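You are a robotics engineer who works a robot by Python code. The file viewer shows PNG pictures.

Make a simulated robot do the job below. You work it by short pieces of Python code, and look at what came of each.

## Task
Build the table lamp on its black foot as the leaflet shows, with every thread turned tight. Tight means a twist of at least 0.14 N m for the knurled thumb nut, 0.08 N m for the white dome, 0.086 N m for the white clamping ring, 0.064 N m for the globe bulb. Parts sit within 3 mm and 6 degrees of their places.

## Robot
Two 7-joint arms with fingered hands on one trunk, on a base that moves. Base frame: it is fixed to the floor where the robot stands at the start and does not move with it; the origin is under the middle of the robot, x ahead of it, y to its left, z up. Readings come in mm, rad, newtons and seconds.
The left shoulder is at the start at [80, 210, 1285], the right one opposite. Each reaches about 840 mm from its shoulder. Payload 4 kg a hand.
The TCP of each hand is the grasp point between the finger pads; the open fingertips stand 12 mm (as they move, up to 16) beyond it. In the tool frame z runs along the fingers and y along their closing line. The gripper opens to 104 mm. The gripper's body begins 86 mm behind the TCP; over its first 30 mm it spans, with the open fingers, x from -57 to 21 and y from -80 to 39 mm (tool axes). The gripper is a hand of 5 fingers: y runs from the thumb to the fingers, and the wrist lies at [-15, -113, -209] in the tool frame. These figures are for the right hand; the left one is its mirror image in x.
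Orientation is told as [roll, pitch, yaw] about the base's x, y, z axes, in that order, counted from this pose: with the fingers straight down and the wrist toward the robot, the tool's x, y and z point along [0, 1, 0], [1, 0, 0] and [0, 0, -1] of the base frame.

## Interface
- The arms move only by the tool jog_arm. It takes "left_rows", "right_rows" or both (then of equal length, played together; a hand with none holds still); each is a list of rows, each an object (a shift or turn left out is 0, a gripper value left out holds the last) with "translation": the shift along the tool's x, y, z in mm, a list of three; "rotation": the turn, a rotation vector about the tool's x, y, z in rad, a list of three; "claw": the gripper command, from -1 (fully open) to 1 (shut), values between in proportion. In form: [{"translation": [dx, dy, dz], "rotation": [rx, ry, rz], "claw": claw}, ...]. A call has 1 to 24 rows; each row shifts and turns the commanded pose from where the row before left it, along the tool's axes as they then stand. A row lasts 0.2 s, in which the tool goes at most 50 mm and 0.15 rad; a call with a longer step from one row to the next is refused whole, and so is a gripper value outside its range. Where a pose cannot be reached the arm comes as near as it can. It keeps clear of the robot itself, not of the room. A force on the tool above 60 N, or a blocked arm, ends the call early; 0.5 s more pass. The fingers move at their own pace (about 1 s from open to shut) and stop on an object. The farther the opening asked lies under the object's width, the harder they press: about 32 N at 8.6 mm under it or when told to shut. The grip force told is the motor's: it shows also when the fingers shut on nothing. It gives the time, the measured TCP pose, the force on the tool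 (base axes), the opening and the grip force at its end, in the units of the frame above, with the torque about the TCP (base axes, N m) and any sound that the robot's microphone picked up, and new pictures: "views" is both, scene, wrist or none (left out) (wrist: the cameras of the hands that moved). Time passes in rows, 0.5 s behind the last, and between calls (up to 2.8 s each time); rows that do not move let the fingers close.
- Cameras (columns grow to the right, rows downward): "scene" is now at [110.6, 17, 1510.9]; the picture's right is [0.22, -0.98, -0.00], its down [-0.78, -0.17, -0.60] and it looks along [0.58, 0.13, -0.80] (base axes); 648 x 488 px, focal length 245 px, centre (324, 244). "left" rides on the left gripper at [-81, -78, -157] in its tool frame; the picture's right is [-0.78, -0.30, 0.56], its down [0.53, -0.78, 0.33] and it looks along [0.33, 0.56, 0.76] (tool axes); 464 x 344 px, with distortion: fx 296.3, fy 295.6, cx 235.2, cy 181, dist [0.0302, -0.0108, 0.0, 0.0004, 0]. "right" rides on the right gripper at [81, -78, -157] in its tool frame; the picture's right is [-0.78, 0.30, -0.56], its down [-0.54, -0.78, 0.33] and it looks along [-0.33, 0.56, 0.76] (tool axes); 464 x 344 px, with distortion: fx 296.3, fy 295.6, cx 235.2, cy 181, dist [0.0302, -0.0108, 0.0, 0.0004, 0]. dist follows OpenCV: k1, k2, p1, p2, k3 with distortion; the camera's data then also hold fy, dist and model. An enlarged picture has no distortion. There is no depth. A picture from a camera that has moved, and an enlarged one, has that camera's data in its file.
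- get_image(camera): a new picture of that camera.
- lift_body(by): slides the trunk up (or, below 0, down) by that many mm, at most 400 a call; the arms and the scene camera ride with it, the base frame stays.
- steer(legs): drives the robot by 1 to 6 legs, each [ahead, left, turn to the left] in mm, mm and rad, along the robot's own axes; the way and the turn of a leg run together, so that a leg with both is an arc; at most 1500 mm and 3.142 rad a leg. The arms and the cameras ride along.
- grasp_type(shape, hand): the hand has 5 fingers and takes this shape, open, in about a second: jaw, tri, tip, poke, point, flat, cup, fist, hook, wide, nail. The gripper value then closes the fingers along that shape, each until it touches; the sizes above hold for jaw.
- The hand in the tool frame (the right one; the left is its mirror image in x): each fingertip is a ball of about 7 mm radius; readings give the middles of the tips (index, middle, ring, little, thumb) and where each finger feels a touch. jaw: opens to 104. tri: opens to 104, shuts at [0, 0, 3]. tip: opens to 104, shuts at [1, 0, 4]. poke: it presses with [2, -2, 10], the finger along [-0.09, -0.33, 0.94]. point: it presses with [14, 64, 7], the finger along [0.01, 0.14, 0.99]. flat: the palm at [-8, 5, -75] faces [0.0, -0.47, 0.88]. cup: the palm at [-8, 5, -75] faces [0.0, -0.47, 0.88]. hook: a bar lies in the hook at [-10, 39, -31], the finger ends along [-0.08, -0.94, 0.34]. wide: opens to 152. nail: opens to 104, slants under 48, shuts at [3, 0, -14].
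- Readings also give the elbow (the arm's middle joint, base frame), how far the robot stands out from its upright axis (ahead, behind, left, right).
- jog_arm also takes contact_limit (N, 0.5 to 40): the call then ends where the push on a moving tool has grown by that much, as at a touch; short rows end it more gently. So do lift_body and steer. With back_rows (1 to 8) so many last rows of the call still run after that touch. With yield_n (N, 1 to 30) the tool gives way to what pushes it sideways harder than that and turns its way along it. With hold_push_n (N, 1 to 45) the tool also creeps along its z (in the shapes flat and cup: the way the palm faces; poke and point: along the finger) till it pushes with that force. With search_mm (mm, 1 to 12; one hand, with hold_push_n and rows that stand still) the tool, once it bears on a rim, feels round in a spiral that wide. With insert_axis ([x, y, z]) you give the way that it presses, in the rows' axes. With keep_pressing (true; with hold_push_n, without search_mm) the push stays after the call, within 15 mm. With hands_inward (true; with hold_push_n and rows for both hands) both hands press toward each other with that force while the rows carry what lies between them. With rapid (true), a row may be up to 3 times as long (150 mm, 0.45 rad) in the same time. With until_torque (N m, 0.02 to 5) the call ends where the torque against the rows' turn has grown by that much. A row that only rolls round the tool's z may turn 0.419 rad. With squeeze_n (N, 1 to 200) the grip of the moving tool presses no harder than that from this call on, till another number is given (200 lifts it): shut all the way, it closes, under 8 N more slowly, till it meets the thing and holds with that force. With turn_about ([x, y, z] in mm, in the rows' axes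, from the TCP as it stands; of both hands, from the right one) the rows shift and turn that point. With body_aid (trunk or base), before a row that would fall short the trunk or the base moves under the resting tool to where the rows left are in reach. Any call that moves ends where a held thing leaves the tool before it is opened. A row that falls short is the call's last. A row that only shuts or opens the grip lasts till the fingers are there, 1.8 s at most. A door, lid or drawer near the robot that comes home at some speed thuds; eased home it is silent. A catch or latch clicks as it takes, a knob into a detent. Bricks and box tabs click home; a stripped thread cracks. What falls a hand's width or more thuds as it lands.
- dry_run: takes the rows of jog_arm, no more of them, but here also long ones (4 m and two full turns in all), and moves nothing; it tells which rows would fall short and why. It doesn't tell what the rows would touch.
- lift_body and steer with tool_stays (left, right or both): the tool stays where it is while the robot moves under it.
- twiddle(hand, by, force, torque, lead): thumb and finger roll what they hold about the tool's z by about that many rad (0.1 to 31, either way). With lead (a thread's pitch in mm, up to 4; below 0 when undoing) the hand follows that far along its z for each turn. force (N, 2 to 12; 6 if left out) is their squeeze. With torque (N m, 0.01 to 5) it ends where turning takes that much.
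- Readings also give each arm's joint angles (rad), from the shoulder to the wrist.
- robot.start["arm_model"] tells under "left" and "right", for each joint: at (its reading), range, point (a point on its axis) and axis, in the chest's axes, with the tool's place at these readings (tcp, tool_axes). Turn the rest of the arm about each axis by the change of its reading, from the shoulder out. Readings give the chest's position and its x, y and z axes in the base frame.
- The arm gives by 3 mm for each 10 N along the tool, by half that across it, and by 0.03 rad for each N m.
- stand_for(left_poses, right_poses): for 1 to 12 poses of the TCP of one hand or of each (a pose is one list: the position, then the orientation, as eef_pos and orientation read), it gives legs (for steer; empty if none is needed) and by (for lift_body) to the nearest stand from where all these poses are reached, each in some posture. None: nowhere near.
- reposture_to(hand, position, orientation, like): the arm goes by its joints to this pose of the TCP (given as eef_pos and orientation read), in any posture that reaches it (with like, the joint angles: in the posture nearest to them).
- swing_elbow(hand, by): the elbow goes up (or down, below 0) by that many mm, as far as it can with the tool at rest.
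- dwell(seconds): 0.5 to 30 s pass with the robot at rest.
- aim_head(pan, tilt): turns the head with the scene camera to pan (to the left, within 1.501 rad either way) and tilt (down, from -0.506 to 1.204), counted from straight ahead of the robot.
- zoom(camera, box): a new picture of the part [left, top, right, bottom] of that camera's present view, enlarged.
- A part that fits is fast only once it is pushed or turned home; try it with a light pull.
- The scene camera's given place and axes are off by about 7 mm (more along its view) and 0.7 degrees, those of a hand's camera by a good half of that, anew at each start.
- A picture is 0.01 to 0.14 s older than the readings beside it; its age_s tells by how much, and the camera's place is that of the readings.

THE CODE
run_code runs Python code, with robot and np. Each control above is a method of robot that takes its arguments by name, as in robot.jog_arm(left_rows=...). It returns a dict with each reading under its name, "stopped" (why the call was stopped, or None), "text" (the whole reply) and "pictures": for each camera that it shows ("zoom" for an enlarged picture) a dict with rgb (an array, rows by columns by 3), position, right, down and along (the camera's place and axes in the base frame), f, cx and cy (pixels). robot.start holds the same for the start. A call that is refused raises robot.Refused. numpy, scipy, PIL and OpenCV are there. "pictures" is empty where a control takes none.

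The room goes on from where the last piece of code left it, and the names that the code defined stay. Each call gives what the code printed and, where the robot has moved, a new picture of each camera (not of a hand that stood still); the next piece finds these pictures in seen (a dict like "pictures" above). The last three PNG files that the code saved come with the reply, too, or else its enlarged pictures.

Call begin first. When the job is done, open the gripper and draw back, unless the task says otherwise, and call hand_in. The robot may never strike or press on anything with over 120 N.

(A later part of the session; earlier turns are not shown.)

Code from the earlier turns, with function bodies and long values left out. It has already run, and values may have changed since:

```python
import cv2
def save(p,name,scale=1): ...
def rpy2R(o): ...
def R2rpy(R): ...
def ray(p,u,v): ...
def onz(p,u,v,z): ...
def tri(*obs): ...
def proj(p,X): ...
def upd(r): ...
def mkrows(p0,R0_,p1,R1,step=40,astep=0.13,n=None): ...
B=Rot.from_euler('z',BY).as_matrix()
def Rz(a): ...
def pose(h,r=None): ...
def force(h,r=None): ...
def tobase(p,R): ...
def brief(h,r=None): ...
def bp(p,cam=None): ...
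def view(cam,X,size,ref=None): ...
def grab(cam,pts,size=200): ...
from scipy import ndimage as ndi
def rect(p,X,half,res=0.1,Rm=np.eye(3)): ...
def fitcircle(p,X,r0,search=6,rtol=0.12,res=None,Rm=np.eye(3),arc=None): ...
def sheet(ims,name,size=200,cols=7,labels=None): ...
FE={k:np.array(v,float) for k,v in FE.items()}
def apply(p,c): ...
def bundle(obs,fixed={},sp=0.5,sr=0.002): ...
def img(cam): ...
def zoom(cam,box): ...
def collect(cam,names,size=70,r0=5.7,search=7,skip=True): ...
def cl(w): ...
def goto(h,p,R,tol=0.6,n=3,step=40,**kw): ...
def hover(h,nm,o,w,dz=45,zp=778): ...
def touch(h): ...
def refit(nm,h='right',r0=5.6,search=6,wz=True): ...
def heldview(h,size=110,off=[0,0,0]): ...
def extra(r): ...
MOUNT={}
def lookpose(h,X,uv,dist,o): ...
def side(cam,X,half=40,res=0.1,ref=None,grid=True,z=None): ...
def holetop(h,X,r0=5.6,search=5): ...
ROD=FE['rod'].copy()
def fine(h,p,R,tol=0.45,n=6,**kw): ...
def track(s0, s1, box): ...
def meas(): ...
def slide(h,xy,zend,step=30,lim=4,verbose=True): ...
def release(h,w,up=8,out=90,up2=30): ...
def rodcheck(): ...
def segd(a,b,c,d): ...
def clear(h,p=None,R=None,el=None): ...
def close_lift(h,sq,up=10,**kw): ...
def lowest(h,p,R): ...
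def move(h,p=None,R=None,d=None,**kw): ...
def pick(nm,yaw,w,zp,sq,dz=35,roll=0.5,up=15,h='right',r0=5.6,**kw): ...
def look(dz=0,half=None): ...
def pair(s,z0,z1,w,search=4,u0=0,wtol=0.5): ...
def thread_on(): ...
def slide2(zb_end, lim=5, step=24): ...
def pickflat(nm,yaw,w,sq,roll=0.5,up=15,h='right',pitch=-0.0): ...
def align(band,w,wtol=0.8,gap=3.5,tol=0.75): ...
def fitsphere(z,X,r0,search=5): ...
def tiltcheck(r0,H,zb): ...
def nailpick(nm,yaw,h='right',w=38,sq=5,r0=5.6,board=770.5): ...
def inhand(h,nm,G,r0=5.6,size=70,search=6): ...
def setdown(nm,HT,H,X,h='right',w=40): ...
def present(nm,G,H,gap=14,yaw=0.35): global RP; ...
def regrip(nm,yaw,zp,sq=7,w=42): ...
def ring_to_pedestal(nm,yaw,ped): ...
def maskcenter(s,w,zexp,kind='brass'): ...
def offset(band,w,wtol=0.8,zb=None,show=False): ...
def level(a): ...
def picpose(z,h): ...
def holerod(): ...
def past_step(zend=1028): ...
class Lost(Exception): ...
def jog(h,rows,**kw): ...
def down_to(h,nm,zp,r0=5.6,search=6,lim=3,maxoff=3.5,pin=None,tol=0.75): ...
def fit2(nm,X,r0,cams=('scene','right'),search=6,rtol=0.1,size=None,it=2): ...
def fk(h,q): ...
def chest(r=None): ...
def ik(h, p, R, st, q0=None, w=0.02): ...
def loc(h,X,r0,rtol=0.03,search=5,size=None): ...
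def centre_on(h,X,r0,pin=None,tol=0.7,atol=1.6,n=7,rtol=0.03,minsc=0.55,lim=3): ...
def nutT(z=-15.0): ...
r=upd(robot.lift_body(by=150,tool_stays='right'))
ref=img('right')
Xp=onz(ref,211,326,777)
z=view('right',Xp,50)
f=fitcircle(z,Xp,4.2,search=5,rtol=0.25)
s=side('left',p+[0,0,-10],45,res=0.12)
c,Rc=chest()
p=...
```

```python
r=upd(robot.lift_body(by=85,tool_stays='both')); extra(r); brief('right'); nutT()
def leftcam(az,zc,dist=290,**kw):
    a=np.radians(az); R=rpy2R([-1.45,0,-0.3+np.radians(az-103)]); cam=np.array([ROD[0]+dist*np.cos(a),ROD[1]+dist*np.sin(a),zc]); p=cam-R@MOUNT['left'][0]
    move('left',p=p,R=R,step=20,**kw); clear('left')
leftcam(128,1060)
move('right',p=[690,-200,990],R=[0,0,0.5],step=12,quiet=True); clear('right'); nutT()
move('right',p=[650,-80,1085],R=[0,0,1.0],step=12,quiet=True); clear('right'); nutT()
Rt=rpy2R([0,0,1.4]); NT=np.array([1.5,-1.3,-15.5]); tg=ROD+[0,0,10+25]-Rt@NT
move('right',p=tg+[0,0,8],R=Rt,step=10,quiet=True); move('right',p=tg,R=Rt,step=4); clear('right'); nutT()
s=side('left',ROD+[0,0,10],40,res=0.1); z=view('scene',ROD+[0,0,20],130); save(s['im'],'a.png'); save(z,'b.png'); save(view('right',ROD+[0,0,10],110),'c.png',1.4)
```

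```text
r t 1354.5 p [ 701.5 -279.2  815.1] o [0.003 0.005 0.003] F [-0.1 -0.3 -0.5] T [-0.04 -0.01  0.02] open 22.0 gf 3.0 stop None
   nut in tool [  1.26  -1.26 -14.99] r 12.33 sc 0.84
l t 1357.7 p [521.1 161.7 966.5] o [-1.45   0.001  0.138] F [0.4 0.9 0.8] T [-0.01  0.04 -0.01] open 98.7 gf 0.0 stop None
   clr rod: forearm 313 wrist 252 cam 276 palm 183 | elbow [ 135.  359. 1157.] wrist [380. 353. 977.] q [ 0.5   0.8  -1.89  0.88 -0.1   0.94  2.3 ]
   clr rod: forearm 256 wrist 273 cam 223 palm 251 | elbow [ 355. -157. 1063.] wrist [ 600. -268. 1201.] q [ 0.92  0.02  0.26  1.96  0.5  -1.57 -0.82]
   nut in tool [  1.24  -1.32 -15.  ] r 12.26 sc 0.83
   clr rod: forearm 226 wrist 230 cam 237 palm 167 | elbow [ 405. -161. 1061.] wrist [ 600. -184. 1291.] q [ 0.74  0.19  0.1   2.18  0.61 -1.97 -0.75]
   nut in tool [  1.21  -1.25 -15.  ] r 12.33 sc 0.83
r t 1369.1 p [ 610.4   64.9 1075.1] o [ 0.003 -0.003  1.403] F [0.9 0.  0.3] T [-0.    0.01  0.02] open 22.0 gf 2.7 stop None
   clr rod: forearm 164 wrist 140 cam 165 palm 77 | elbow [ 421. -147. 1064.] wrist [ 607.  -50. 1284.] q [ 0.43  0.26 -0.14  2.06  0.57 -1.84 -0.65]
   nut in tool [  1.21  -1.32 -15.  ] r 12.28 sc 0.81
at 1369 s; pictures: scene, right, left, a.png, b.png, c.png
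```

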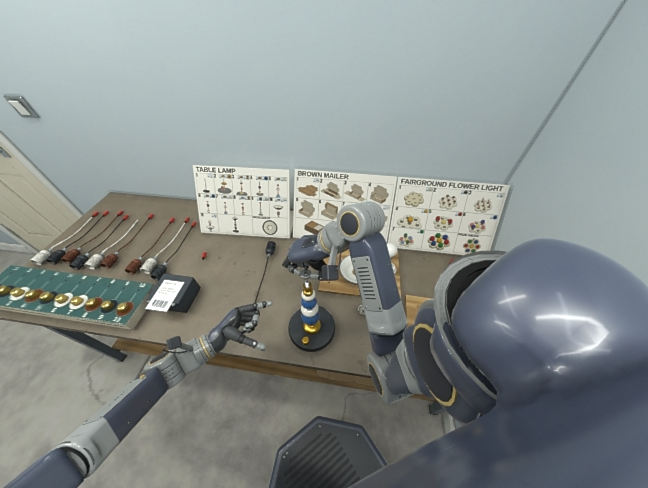

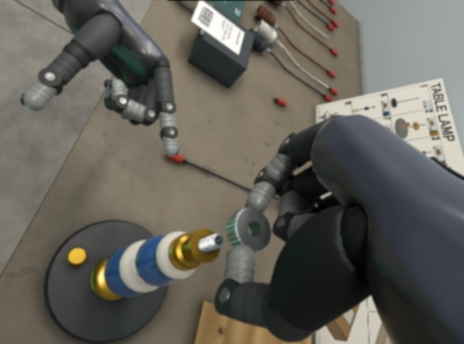

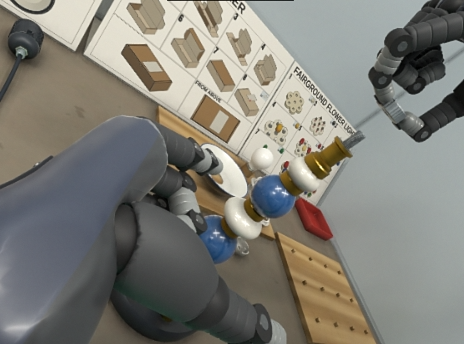

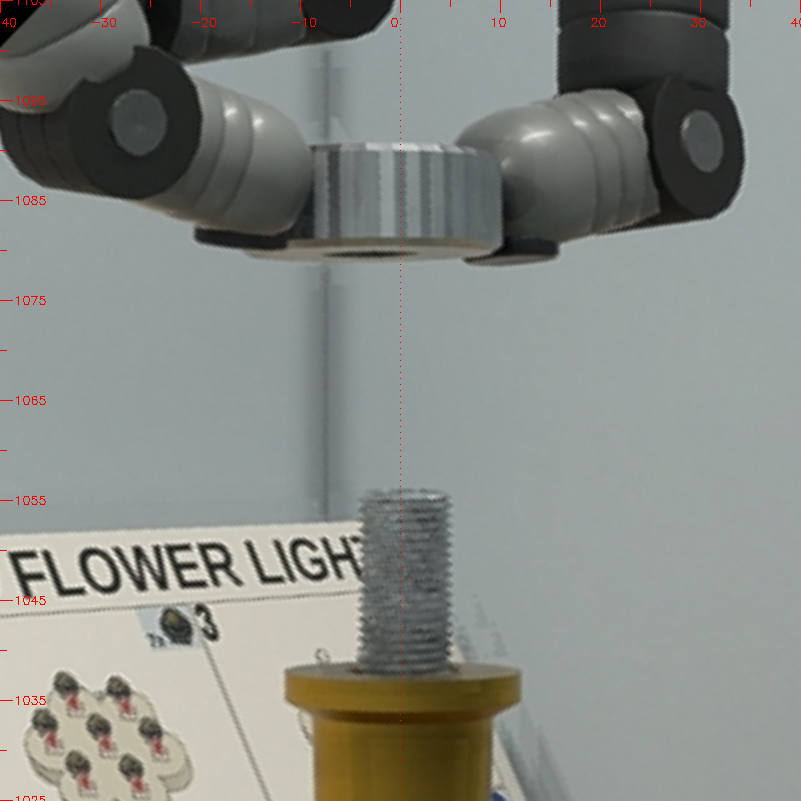

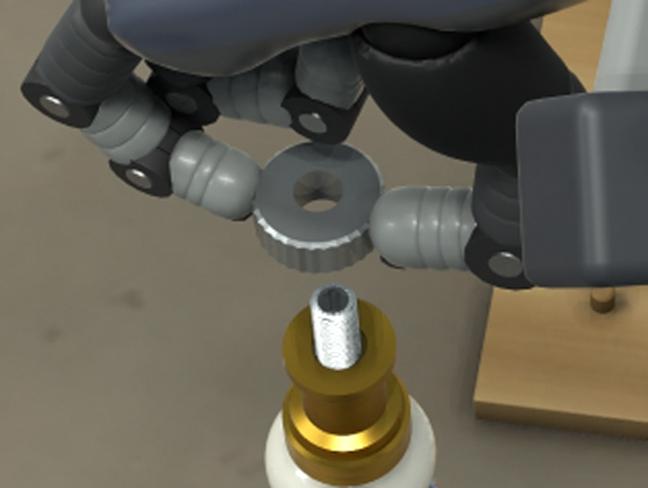

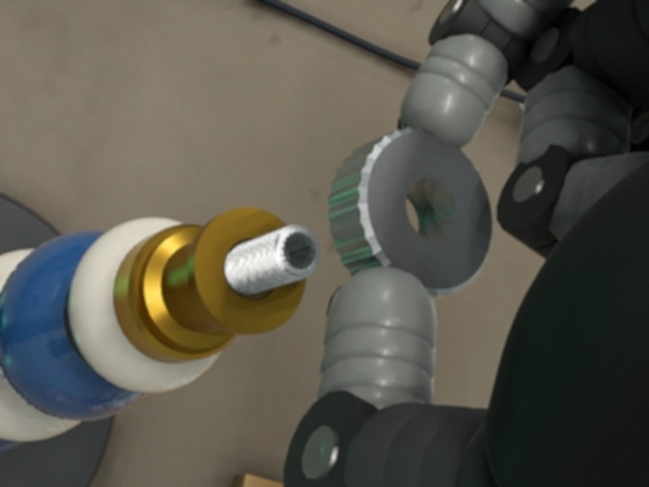

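```python
def edge1(s,z0,z1,u0,search=3):
    n,res=s['n'],s['res']; r0,r1=sorted([int(n-(z-s['X'][2])/res) for z in (z0,z1)])
    lab=cv2.cvtColor(s['raw'][max(r0,0):r1],cv2.COLOR_RGB2LAB).astype(np.float32)
    g=ndi.gaussian_filter1d(lab,1.2,axis=1,order=1); g=np.sqrt((g**2).sum(2)).mean(0)
    us=np.arange(u0-search,u0+search,0.03); a=np.interp(n+us/res,np.arange(len(g)),g); return us[a.argmax()],a.max()
def zedge(s,u0,u1,z0,search=3):
    n,res=s['n'],s['res']; lab=cv2.cvtColor(s['raw'][:,int(n+u0/res):int(n+u1/res)],cv2.COLOR_RGB2LAB).astype(np.float32)
    g=ndi.gaussian_filter1d(lab,1.2,axis=0,order=1); g=np.sqrt((g**2).sum(2)).mean(1)
    zs=np.arange(z0-search,z0+search,0.03); a=np.interp(n-(zs-s['X'][2])/res,np.arange(len(g)),g); return zs[a.argmax()]
def nutoff(show=True):
    p,R=pose('right'); Xt=p+R@NT
    s=side('left',[ROD[0],ROD[1],round((Xt[2]+1045)/2)],max(25,(Xt[2]-1045)/2+10),res=0.08)
    ur,_,c1=pair(s,1042,1052,9.0); zt=zedge(s,ur-2,ur+2,Xt[2],2.5)
    out={}; vis=[]
    for cam in ('scene','right'):
        z=view(cam,[ROD[0],ROD[1],(zt+1040)/2],130 if cam=='scene' else 100)
        Xt[2]=zt-0.3
        f=fitcircle(z,Xt,4.95,search=6,rtol=0.05); g=fitcircle(z,[ROD[0],ROD[1],1055.3],3.3,search=4,rtol=0.06); k=fitcircle(z,[ROD[0],ROD[1],1037.8],11.75,search=4,rtol=0.02,res=0.1)
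        d=ROD-z['position']; d[2]=0; d/=np.linalg.norm(d); e=np.array([d[1],-d[0],0])
        print('  %s nut'%cam,(f['X']-ROD)[:2].round(2),'%.2f'%f['score'],'rod',(g['X']-ROD)[:2].round(2),'%.2f'%g['score'],'spool',(k['X']-ROD)[:2].round(2),'%.2f r %.2f'%(k['score'],k['r']),'e',e[:2].round(2))
        out[cam]=(f,g,k,e); vis+= [f['vis'],k['vis']]
    print('  left rod u %.2f nut top z %.1f e'%(ur,zt),s['e'][:2].round(2))
    h_=s['im'].shape[0]//2; v=[cv2.resize(i,(h_,h_)) for i in vis]
    save(np.hstack([s['im'][:2*h_],np.vstack(v[:2]),np.vstack(v[2:])]),'a.png'); return out,s,ur,zt
o,s,ur,zt=nutoff()
d=np.mean([(o[c][0]['X']-o[c][1]['X'])[:2] for c in o],0); print(d,'left-lateral pred',d@s['e'][:2],'seen',edge1(s,zt-8,zt-3,10,2)[0]-13.3-ur)
move('right',d=[-0.85*d[0],-0.85*d[1],-8],step=4); o,s,ur,zt=nutoff()
d=np.mean([(o[c][0]['X']-o[c][1]['X'])[:2] for c in o],0); print(d,'left-lateral pred',d@s['e'][:2],'seen',edge1(s,zt-8,zt-3,13.3+ur,2)[0]-13.3-ur)
```

```text
scene nut [2.95 0.92] 0.72 rod [-0.05 -0.55] 0.94 spool [ 0.05 -0.81] 0.73 r 11.94 e [ 0.27 -0.96]
  right nut [3.66 2.26] 0.40 rod [0.68 1.06] 0.95 spool [0.72 0.66] 0.69 r 11.89 e [ 0.56 -0.83]
  left rod u 0.50 nut top z 1090.2 e [-0.78 -0.62]
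[2.984 1.335] left-lateral pred -3.1674954722694335 seen -3.5800000000000187
r t 1370.0 p [ 608.7   64.4 1067. ] o [ 0.003 -0.003  1.403] F [ 0.1 -0.3  0.4] T [-0.02  0.01 -0.01] open 22.0 gf 2.8 stop None
  scene nut [0.8  0.17] 0.68 rod [-0.01 -0.46] 0.44 spool [-0.1  -0.81] 0.74 r 11.95 e [ 0.27 -0.96]
  right nut [ 1.03 -0.12] 0.45 rod [2.64 2.11] 0.50 spool [ 0.17 -1.09] 0.74 r 11.90 e [ 0.56 -0.83]
  left rod u 0.53 nut top z 1082.6 e [-0.78 -0.62]
[-0.4   -0.794] left-lateral pred 0.8071089046090847 seen -1.340000000000014
at 1370 s; pictures: scene, right, a.png
```

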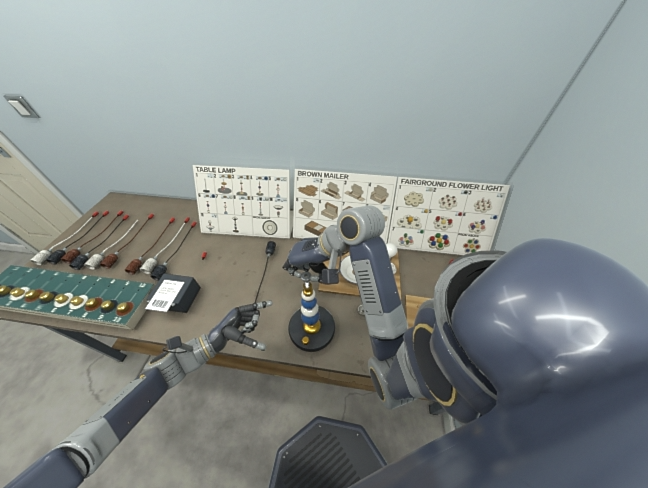

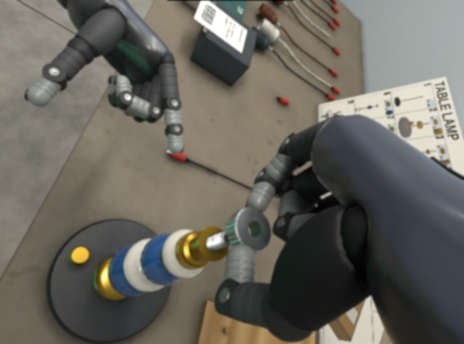

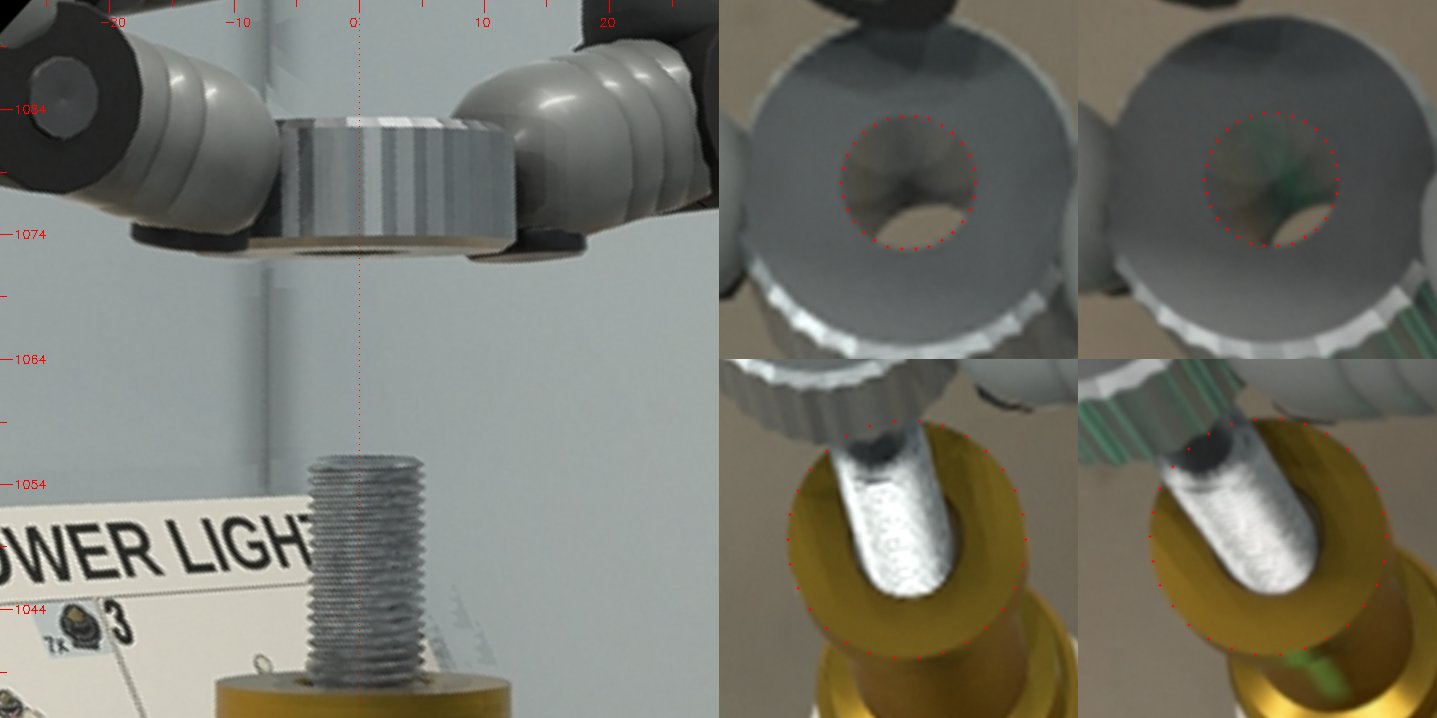

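```python
SP=np.array([-0.07,0.33])
def nd():
    o,s,ur,zt=nutoff(); ds=[(o[c][0]['X']-o[c][2]['X'])[:2]-SP for c in o]; d=np.mean(ds,0); l=edge1(s,zt-8,zt-3,13.3+ur,2.5)[0]-13.2-ur
    A=np.array([s['e'][:2],o['scene'][3][:2],o['right'][3][:2]]); b=[l,ds[0]@A[1],ds[1]@A[2]]; d2=np.linalg.lstsq(A,b,rcond=None)[0]
    print('  => d',np.round(ds,2).tolist(),'lateral-only',d2.round(2),'left %.2f gap %.1f'%(l,zt-10.1-1055.7)); return d2,zt-10.1-1055.7
d,gap=nd()
jog('right',mkrows(*pose('right'),pose('right')[0]+[-0.7*d[0],-0.7*d[1],-(gap-3)],pose('right')[1],n=4))
for i in range(6):
    d,gap=nd()
    if np.linalg.norm(d)<0.5 or np.linalg.norm(d)>4: break
    move('right',d=[-0.6*d[0],-0.6*d[1],0],quiet=True)
brief('right')
```

```text
scene nut [0.81 0.18] 0.69 rod [-0.18 -0.48] 0.45 spool [-0.09 -0.81] 0.74 r 11.95 e [ 0.27 -0.96]
  right nut [ 1.06 -0.12] 0.43 rod [2.63 2.09] 0.51 spool [ 0.18 -1.09] 0.75 r 11.90 e [ 0.56 -0.83]
  left rod u 0.53 nut top z 1082.6 e [-0.78 -0.62]
  => d [[0.98, 0.66], [0.95, 0.64]] lateral-only [1.05 0.7 ] left -1.26 gap 16.8
  scene nut [-1.45 -0.52] 0.54 rod [3.4  1.73] 0.31 spool [-0.29 -0.8 ] 0.38 r 11.92 e [ 0.27 -0.96]
  right nut [-0.72  0.45] 0.30 rod [1.69 2.46] 0.34 spool [ 0.05 -0.12] 0.32 r 11.76 e [ 0.55 -0.83]
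  left rod u 0.56 nut top z 1067.1 e [-0.78 -0.62]
  => d [[-1.1, -0.05], [-0.7, 0.24]] lateral-only [-1.46 -0.21] left 1.29 gap 1.3
  scene nut [-1.19 -0.61] 0.45 rod [0.95 0.31] 0.35 spool [-0.45 -0.85] 0.40 r 11.83 e [ 0.27 -0.96]
  right nut [-0.32  0.45] 0.27 rod [1.81 2.07] 0.32 spool [0.22 0.01] 0.31 r 11.90 e [ 0.56 -0.83]
  left rod u 0.53 nut top z 1066.9 e [-0.78 -0.62]
  => d [[-0.67, -0.09], [-0.47, 0.11]] lateral-only [-1.14 -0.27] left 1.08 gap 1.1
  scene nut [-0.11  0.08] 0.46 rod [2.26 1.67] 0.32 spool [-0.7  -0.65] 0.43 r 11.62 e [ 0.27 -0.96]
  right nut [-0.19  1.63] 0.35 rod [2.24 3.12] 0.28 spool [-0.53  0.51] 0.41 r 11.78 e [ 0.55 -0.84]
  left rod u 0.50 nut top z 1067.4 e [-0.78 -0.62]
  => d [[0.66, 0.4], [0.4, 0.8]] lateral-only [-0.16  0.29] left -0.09 gap 1.6
r t 1371.8 p [ 606.8   64.2 1052. ] o [ 0.003 -0.003  1.403] F [-0.   0.9 -0.5] T [-0.    0.01  0.03] open 22.0 gf 3.0 stop None
at 1372 s; pictures: scene, right, a.png
```

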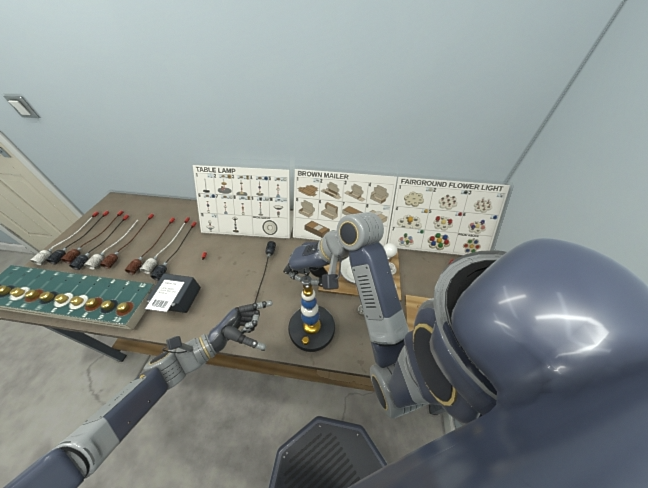

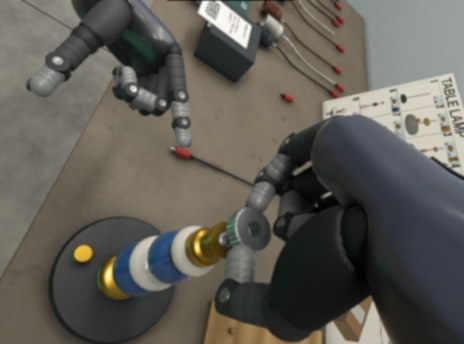

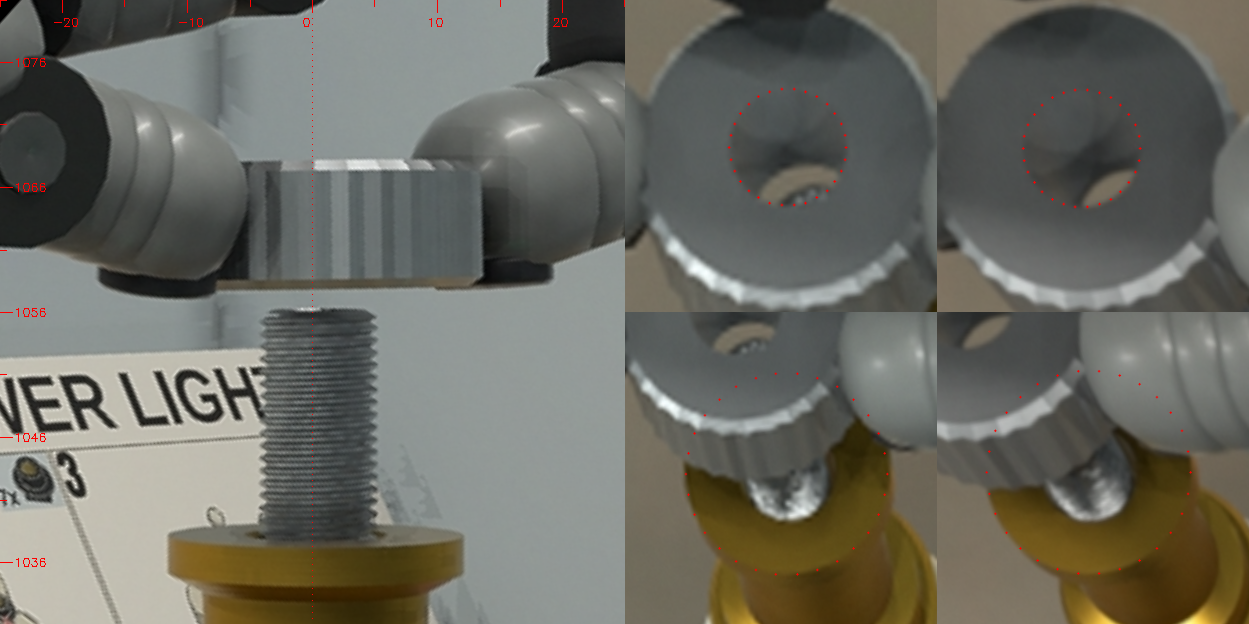

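```python
def sv(z=1055,half=25,name='a.png',res=0.07):
    s=side('left',[ROD[0],ROD[1],z],half,res=res); save(s['im'],name); return s
r=jog('right',[{'translation':[0,0,0.7]}]*9,contact_limit=2); brief('right'); touch('right'); nutT()
s=sv(); print(zedge(s,-1,3,1063,5))
```

```text
r t 1373.9 p [ 606.8   63.9 1046.6] o [ 0.003 -0.003  1.403] F [-0.1 -1.7  0.3] T [-0.01  0.   -0.02] open 22.0 gf 3.1 stop None
   touch [[1.5, 12.4, -13.9], None, None, None, [1.4, -13.9, -14.2]] tips [3.3, 17.1, -13.7] [2.2, -19.8, -14.7]
   nut in tool [  0.95  -1.43 -15.  ] r 12.18 sc 0.79
1062.2299999999962
at 1374 s; pictures: scene, right, a.png
```

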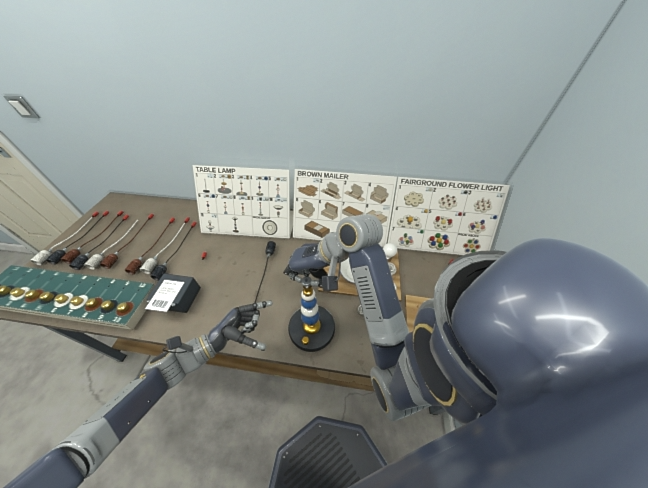

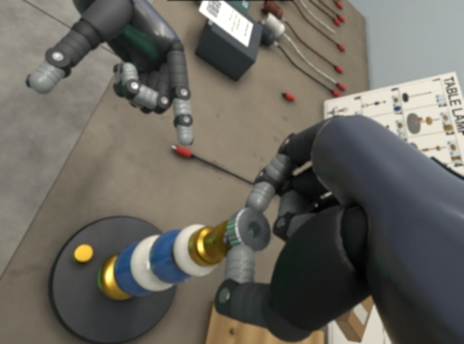

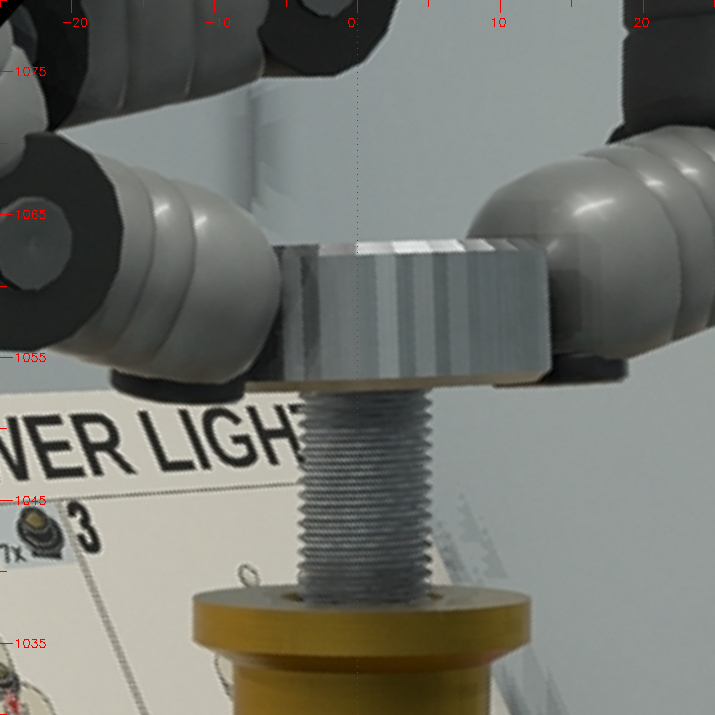

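```python
r=jog('right',[{'translation':[0,0,0.6]}]*6,contact_limit=2); brief('right'); touch('right'); nutT()
r=jog('right',[{}]*5); brief('right'); print(r['text'][:600])
s=sv(); print(zedge(s,-1,3,1060,5))
```

```text
r t 1375.6 p [ 607.    64.2 1042.8] o [ 0.003 -0.003  1.403] F [-0.1 -2.9  1.8] T [ 0.03 -0.03 -0.01] open 21.2 gf 5.2 stop None
   touch [[2.0, 12.7, -12.2], None, None, None, [1.8, -13.8, -12.5]] tips [3.3, 17.1, -13.7] [3.5, -20.5, -15.4]
   nut in tool [  1.32  -1.39 -15.  ] r 12.20 sc 0.78
r t 1376.8 p [ 607.    64.1 1042.8] o [ 0.003 -0.003  1.403] F [-0.4 -2.9  0.8] T [ 0.01 -0.   -0.01] open 21.2 gf 5.3 stop None
time: 1376.8
left_eef_pos: [406.2, 364.1, 966.7]
left_orientation: [-1.45, 0.001, 0.568]
left_ft_force: [-0.5, -0.4, -0.1]
left_mean force: [0.15, 0.03, 0.0]
left_ft_torque: [0.05, 0.0, 0.0]
left_opening: 98.7
left_gripper_force: 0.1
left_shape: tip
left_fingertips: [[-0.6, 57.9, 2.5], [9.1, -3.6, -47.0], [25.2, -7.1, -54.9], [35.4, -7.4, -62.0], [-0.2, -58.5, 2.3]]
left_joint angles: [0.497, 0.796, -1.887, 0.878, -0.098, 0.942, 2.299]
left_elbow: [-28.8, 379.4, 1155.5]
right_eef_pos: [525.0, 311.3, 1042.8]
right_orientation: [0.003, -0.003, 1.833]
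right_ft_force: [0.8, -2.8, 0.8]
right_mean f
1058.0899999999972
at 1377 s; pictures: scene, right, a.png
```

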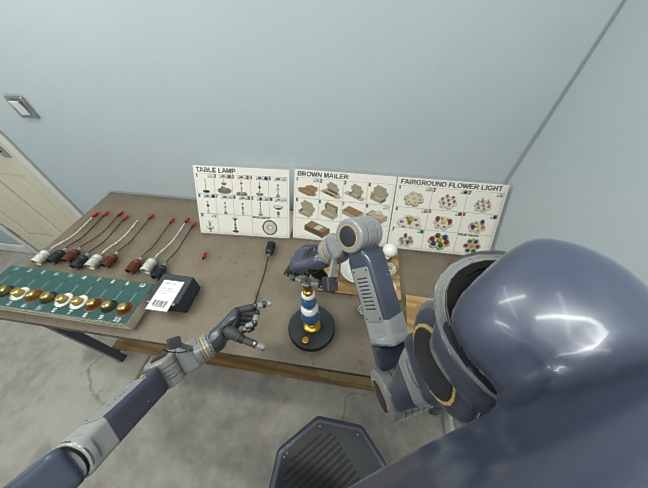

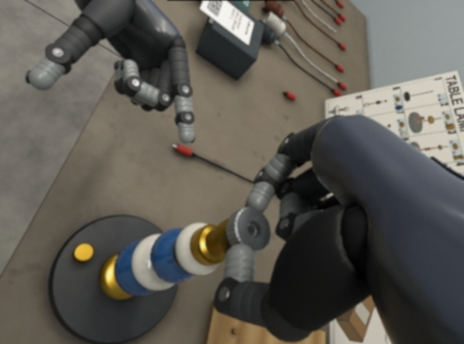

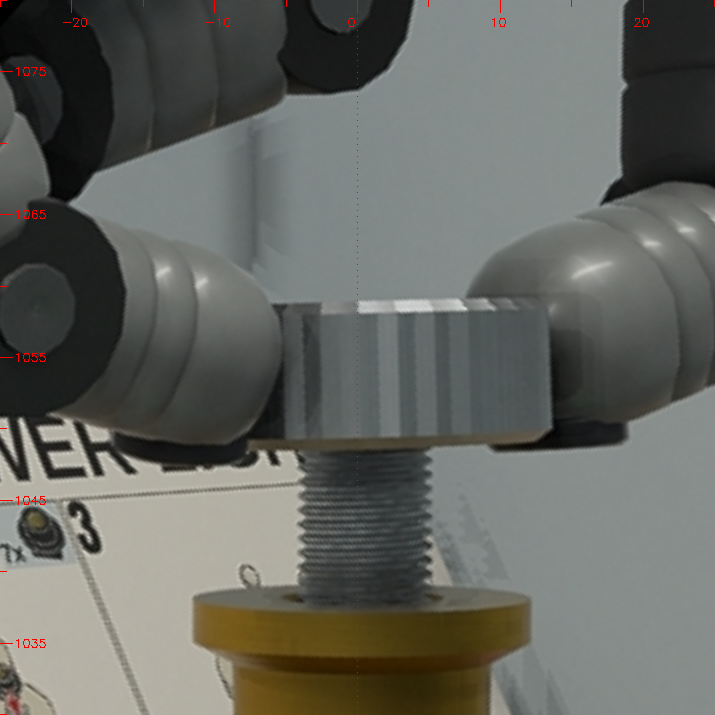

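```python
def mf(h='right',n=5):
    r=jog(h,[{}]*n); F=B.T@np.array(r[h+'_mean force']); print('   mean F',F.round(2),'p',pose(h)[0].round(1)); return F
def jw(h,d,n=1,**kw):
    R=pose(h)[1]; return jog(h,[{'translation':(R.T@np.array(d,float)/n).tolist()}]*n,**kw)
jw('right',[0,-0.7,0]); mf()
r=jog('right',[{'translation':[0,0,0.6]}]*8,contact_limit=2.5); brief('right'); touch('right'); nutT(); mf()
s=sv(1050); print(zedge(s,-1,3,1055,5))
```

```text
mean F [-2.05 -0.97  0.13] p [ 607.4   63.7 1042.5]
r t 1380.1 p [ 607.1   63.6 1039. ] o [ 0.003 -0.003  1.405] F [-1.8 -1.8  1.1] T [ 0.04 -0.02  0.01] open 21.6 gf 4.8 stop stopped in row 7 (right hand): the force on the tool changed by as much as was asked; the commanded pose now lies on the row's line, as far along as the tool got
   touch [[2.0, 12.1, -12.1], None, None, None, [3.0, -14.1, -12.9]] tips [3.3, 17.1, -13.7] [3.5, -20.5, -15.4]
   nut in tool [  1.66  -0.98 -15.  ] r 12.21 sc 0.78
   mean F [-2.08 -2.01  0.95] p [ 607.1   63.6 1039. ]
1056.1499999999944
at 1381 s; pictures: scene, right, a.png
```

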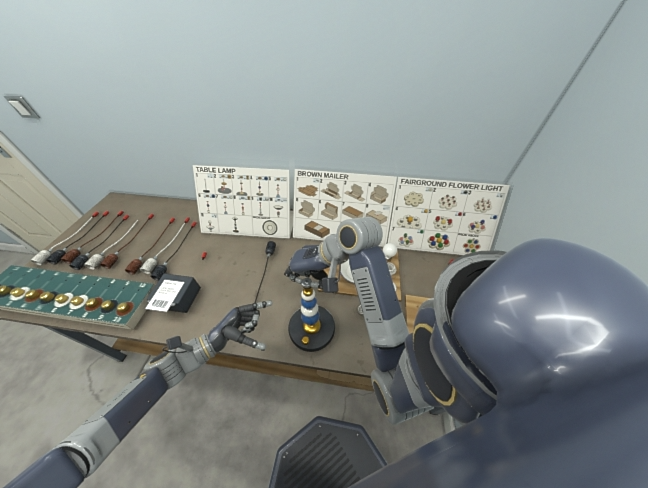

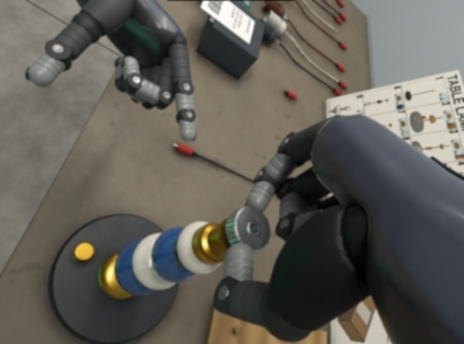

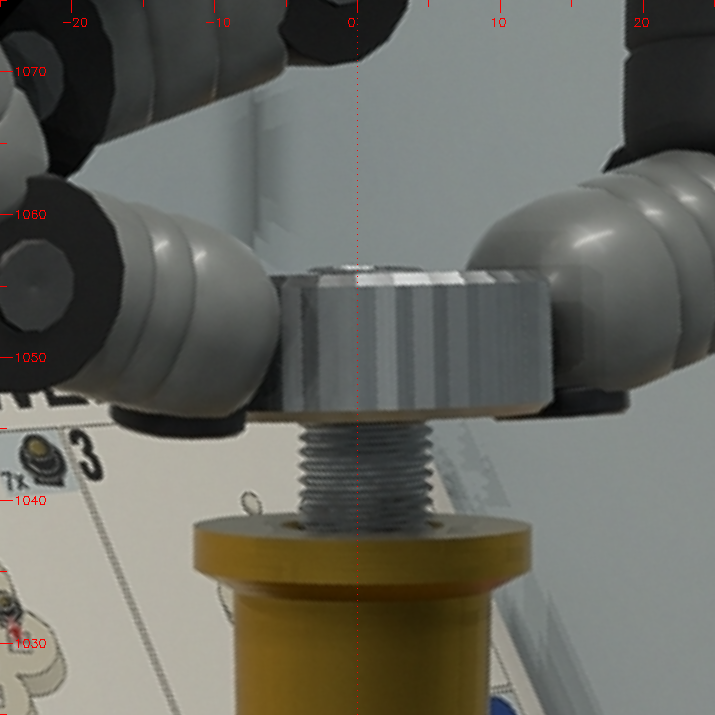

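```python
def relax(h='right',tol=0.9,n=5,k=0.25):
    for i in range(n):
        F=mf(h)
        if np.hypot(*F[:2])<tol: break
        jw(h,np.clip([k*F[0],k*F[1],0],-1.2,1.2))
    return F
relax()
r=jog('right',[{'translation':[0,0,0.6]}]*8,contact_limit=3); brief('right'); touch('right'); nutT(); mf()
s=sv(1048); print(zedge(s,7,9,1052,5))
```

```text
mean F [-2.46 -2.14  1.27] p [ 606.9   63.8 1039.1]
   mean F [-1.09 -0.14 -0.09] p [ 606.8   62.7 1039.3]
   mean F [-0.54  0.13  0.17] p [ 607.1   63.3 1038.4]
r t 1387.4 p [ 606.9   63.7 1036.6] o [ 0.003 -0.003  1.403] F [ 1.2  1.6 -0.1] T [-0.01  0.    0.03] open 22.5 gf 3.1 stop stopped in row 7 (right hand): the force on the tool changed by as much as was asked; the commanded pose now lies on the row's line, as far along as the tool got
   touch [[1.9, 11.7, -12.2], None, None, None, [1.5, -13.9, -14.9]] tips [2.9, 17.1, -13.7] [1.7, -19.8, -14.4]
   nut in tool [  0.81  -0.86 -15.  ] r 12.43 sc 0.81
   mean F [0.04 0.94 0.11] p [ 606.9   63.7 1036.6]
1052.2799999999952
at 1389 s; pictures: scene, a.png
```

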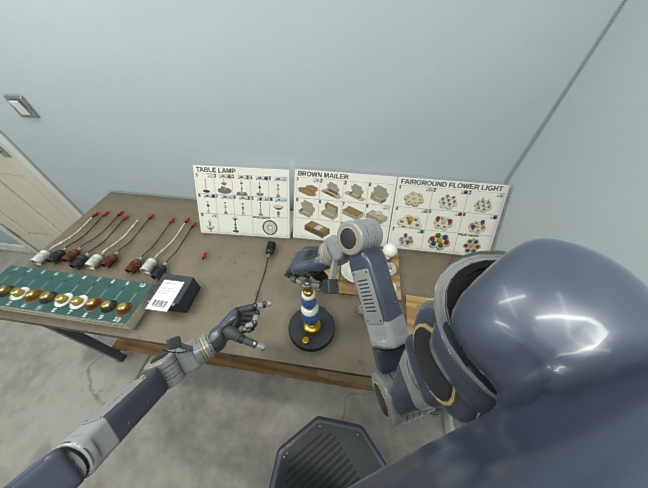

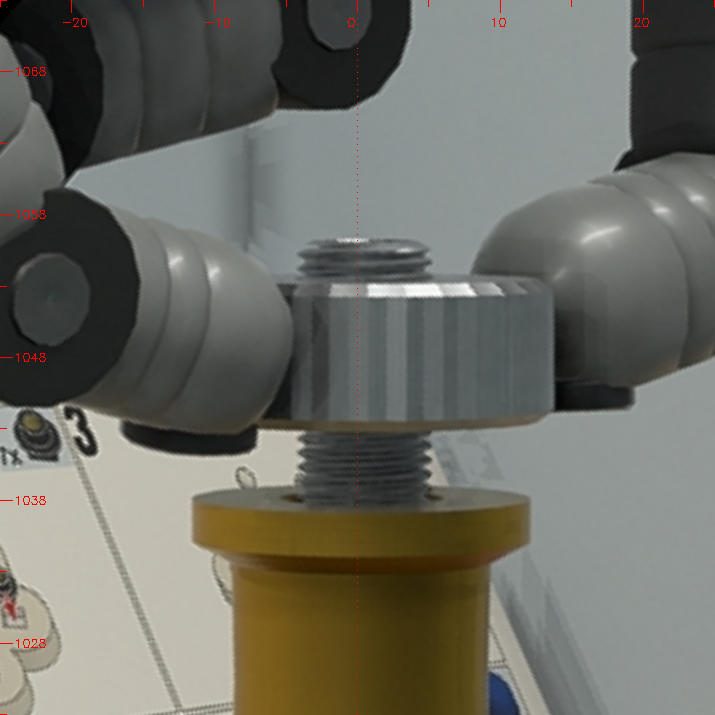

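```python
for i in range(5):
    jog('right',[{'translation':[0,0,1.0]}]); F=mf(); s=sv(1048); print('   nut bottom',zedge(s,7.5,9.5,1041.5,2.2).round(1),'top',zedge(s,5.5,7.5,1051.5,3).round(1)); touch('right')
    if F[2]>2: break
```

```text
mean F [0.32 0.96 1.01] p [ 606.9   63.7 1036.5]
   nut bottom 1043.0 top 1052.3
   touch [[1.9, 12.3, -11.7], None, None, None, [0.7, -13.8, -14.7]] tips [2.9, 17.1, -13.7] [1.7, -19.8, -14.4]
   mean F [0.27 1.24 2.77] p [ 606.5   62.3 1036.4]
   nut bottom 1043.0 top 1052.3
   touch [[1.4, 13.6, -10.5], None, None, None, [2.0, -14.1, -14.9]] tips [2.7, 17.6, -13.1] [3.0, -19.4, -15.2]
at 1391 s; pictures: scene, a.png
```

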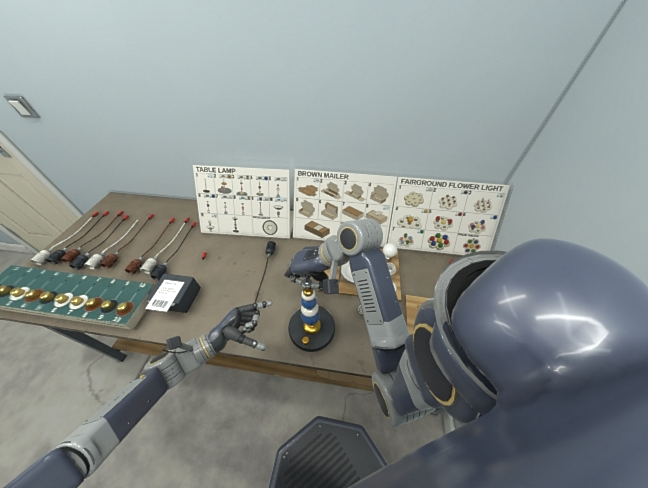

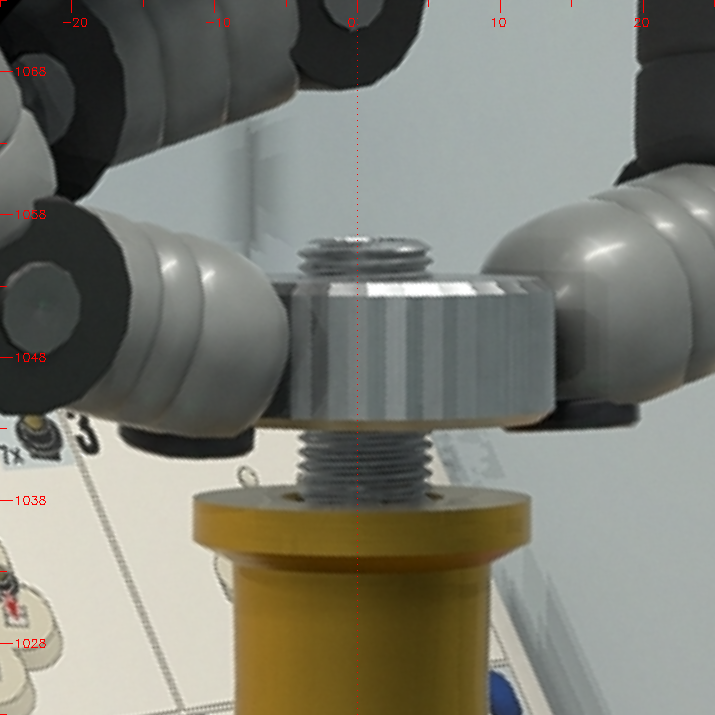

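```python
jog('right',[{'claw':cl(44)}]); jog('right',[{'translation':[0,0,-4]}]*4); 
upd(robot.grasp_type(shape='tip',hand='right')); jog('right',[{'claw':cl(34)}]); brief('right'); touch('right')
XN=np.array([ROD[0],ROD[1],1053.0])
ok,f=centre_on('right',XN,12.25,pin=np.array([0.3,-0.6,3]),tol=0.5,atol=0.7,rtol=0.02,minsc=0.45); print(ok); brief('right')
s=sv(1052,32,res=0.08); save(f['vis'],'b.png')
```

```text
r t 1396.7 p [ 606.2   63.3 1051. ] o [ 0.003 -0.003  1.403] F [ 0.1  1.4 -0.3] T [-0.01  0.02  0.01] open 34.8 gf 0.0 stop None
   touch None tips [0.2, 23.3, 4.6] [0.2, -25.5, 3.5]
   tool-frame off [ 1.  -0.8 -5.8] r 12.22 sc 0.84
   tool-frame off [-0.6 -0.5 -4.2] r 12.30 sc 0.87
   tool-frame off [-0.8 -0.5 -4.3] r 12.30 sc 0.87
   tool-frame off [ 0.7  0.8 -4.5] r 12.34 sc 0.82
   tool-frame off [ 0.6 -1.3 -5.5] r 12.25 sc 0.86
   tool-frame off [ 0.6 -0.7 -6.6] r 12.24 sc 0.86
   tool-frame off [-0.4  0.4 -5.5] r 12.29 sc 0.87
True
r t 1399.9 p [ 605.4   61.8 1050.4] o [ 0.003 -0.003  1.403] F [0.  0.  0.3] T [ 0.03 -0.01  0.02] open 36.6 gf 0.1 stop None
at 1400 s; pictures: scene, right, a.png, b.png
```

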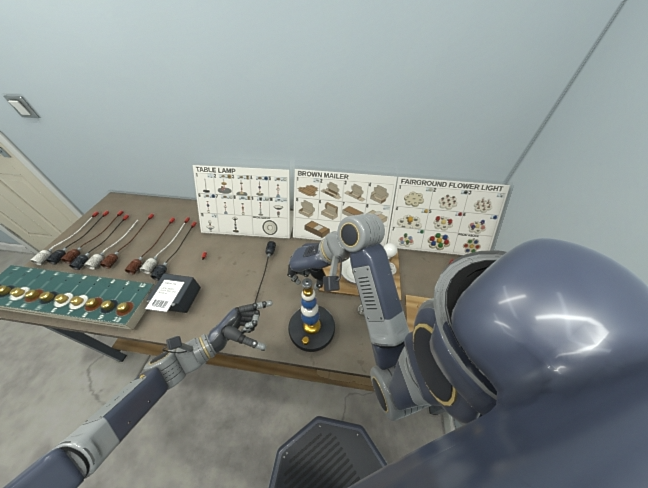

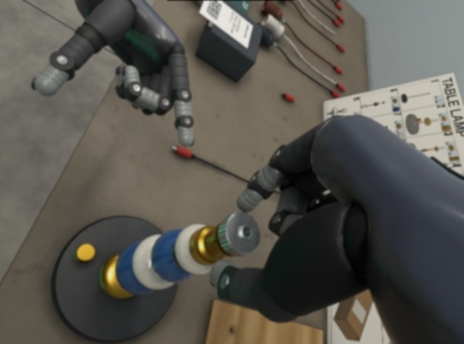

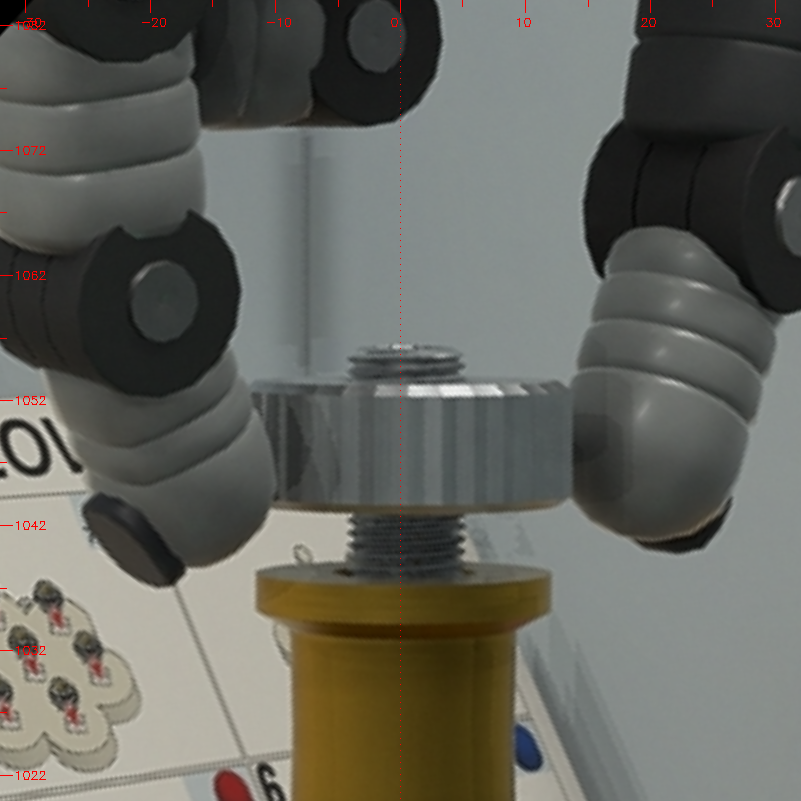

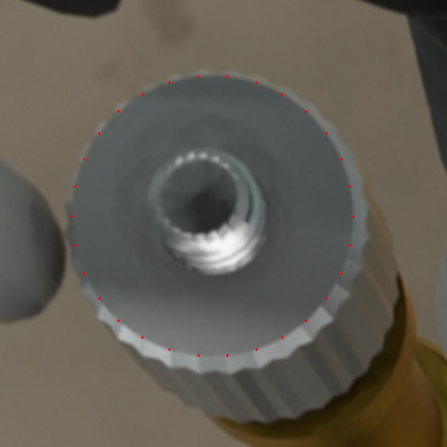

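```python
jog('right',[{'translation':[0,0,-2.2]}]); 
def knobpos():
    z=view('scene',[551,72.5,800],90); f=fitcircle(z,[551,72.5,800],9.0,search=8,rtol=0.1); print('   knob',f['X'].round(2),'r %.2f sc %.2f'%(f['r'],f['score'])); return f['X']
K0=knobpos()
r=upd(robot.twiddle(hand='right',by=3.2,force=6,lead=1,torque=0.17)); extra(r); brief('right'); touch('right')
s=sv(1050,30,res=0.08); print('   nut bottom',zedge(s,6.5,8.5,1041.5,2.2).round(1)); knobpos()
```

```text
knob [550.27  71.82 800.  ] r 9.46 sc 0.98
  >> fingers rolled: 3.159
  >> strokes: 5
r t 1413.6 p [ 604.5   60.8 1053.3] o [ 0.003 -0.003  1.403] F [-0.6  0.5  0. ] T [ 0.04  0.02 -0.01] open 30.4 gf 0.0 stop None
   touch None tips [5.7, 21.8, 4.3] [-6.6, -21.1, 2.3]
   nut bottom 1042.3
   knob [550.34  71.75 800.  ] r 9.51 sc 0.98
at 1414 s; pictures: scene, right, a.png
```

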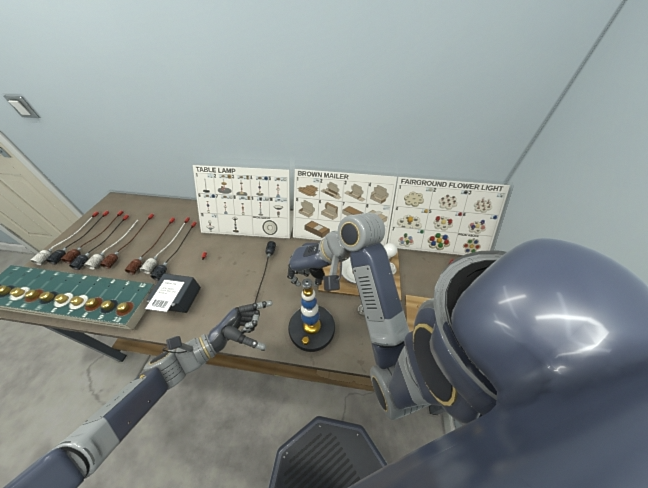

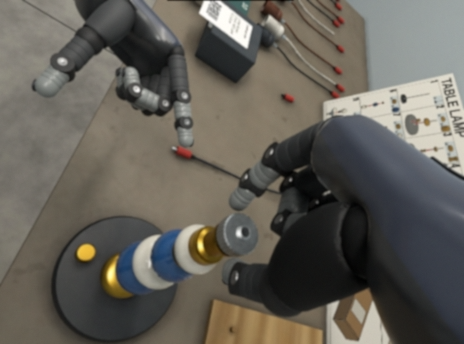

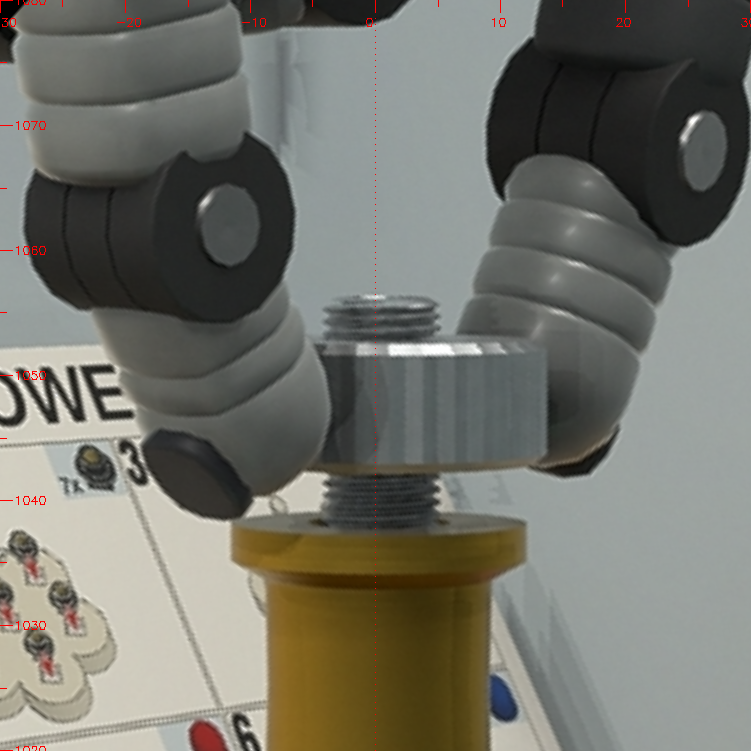

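```python
r=upd(robot.twiddle(hand='right',by=16,force=6,lead=1,torque=0.17)); extra(r); brief('right'); touch('right')
s=sv(1048,30,res=0.08); print('   nut bottom',zedge(s,6.5,8.5,1040.5,1.6).round(1),'top',zedge(s,5.5,7.5,1050,2.5).round(1)); knobpos()
```

```text
>> fingers rolled: 15.778
  >> strokes: 22
  >> stopped: it turns too hard, or the strokes slip, at about 0.05 N m
r t 1495.0 p [ 587.4   54.9 1052.3] o [0.015 0.007 1.795] F [-0.7  0.2 -0.6] T [ 0.03  0.01 -0.01] open 44.7 gf 0.0 stop it turns too hard, or the strokes slip, at about 0.05 N m
   touch None tips [-0.5, 29.1, 4.2] [0.4, -29.8, 2.4]
   nut bottom 1041.6 top 1048.8
   knob [550.13  72.88 800.  ] r 9.51 sc 0.98
at 1495 s; pictures: scene, right, a.png
```

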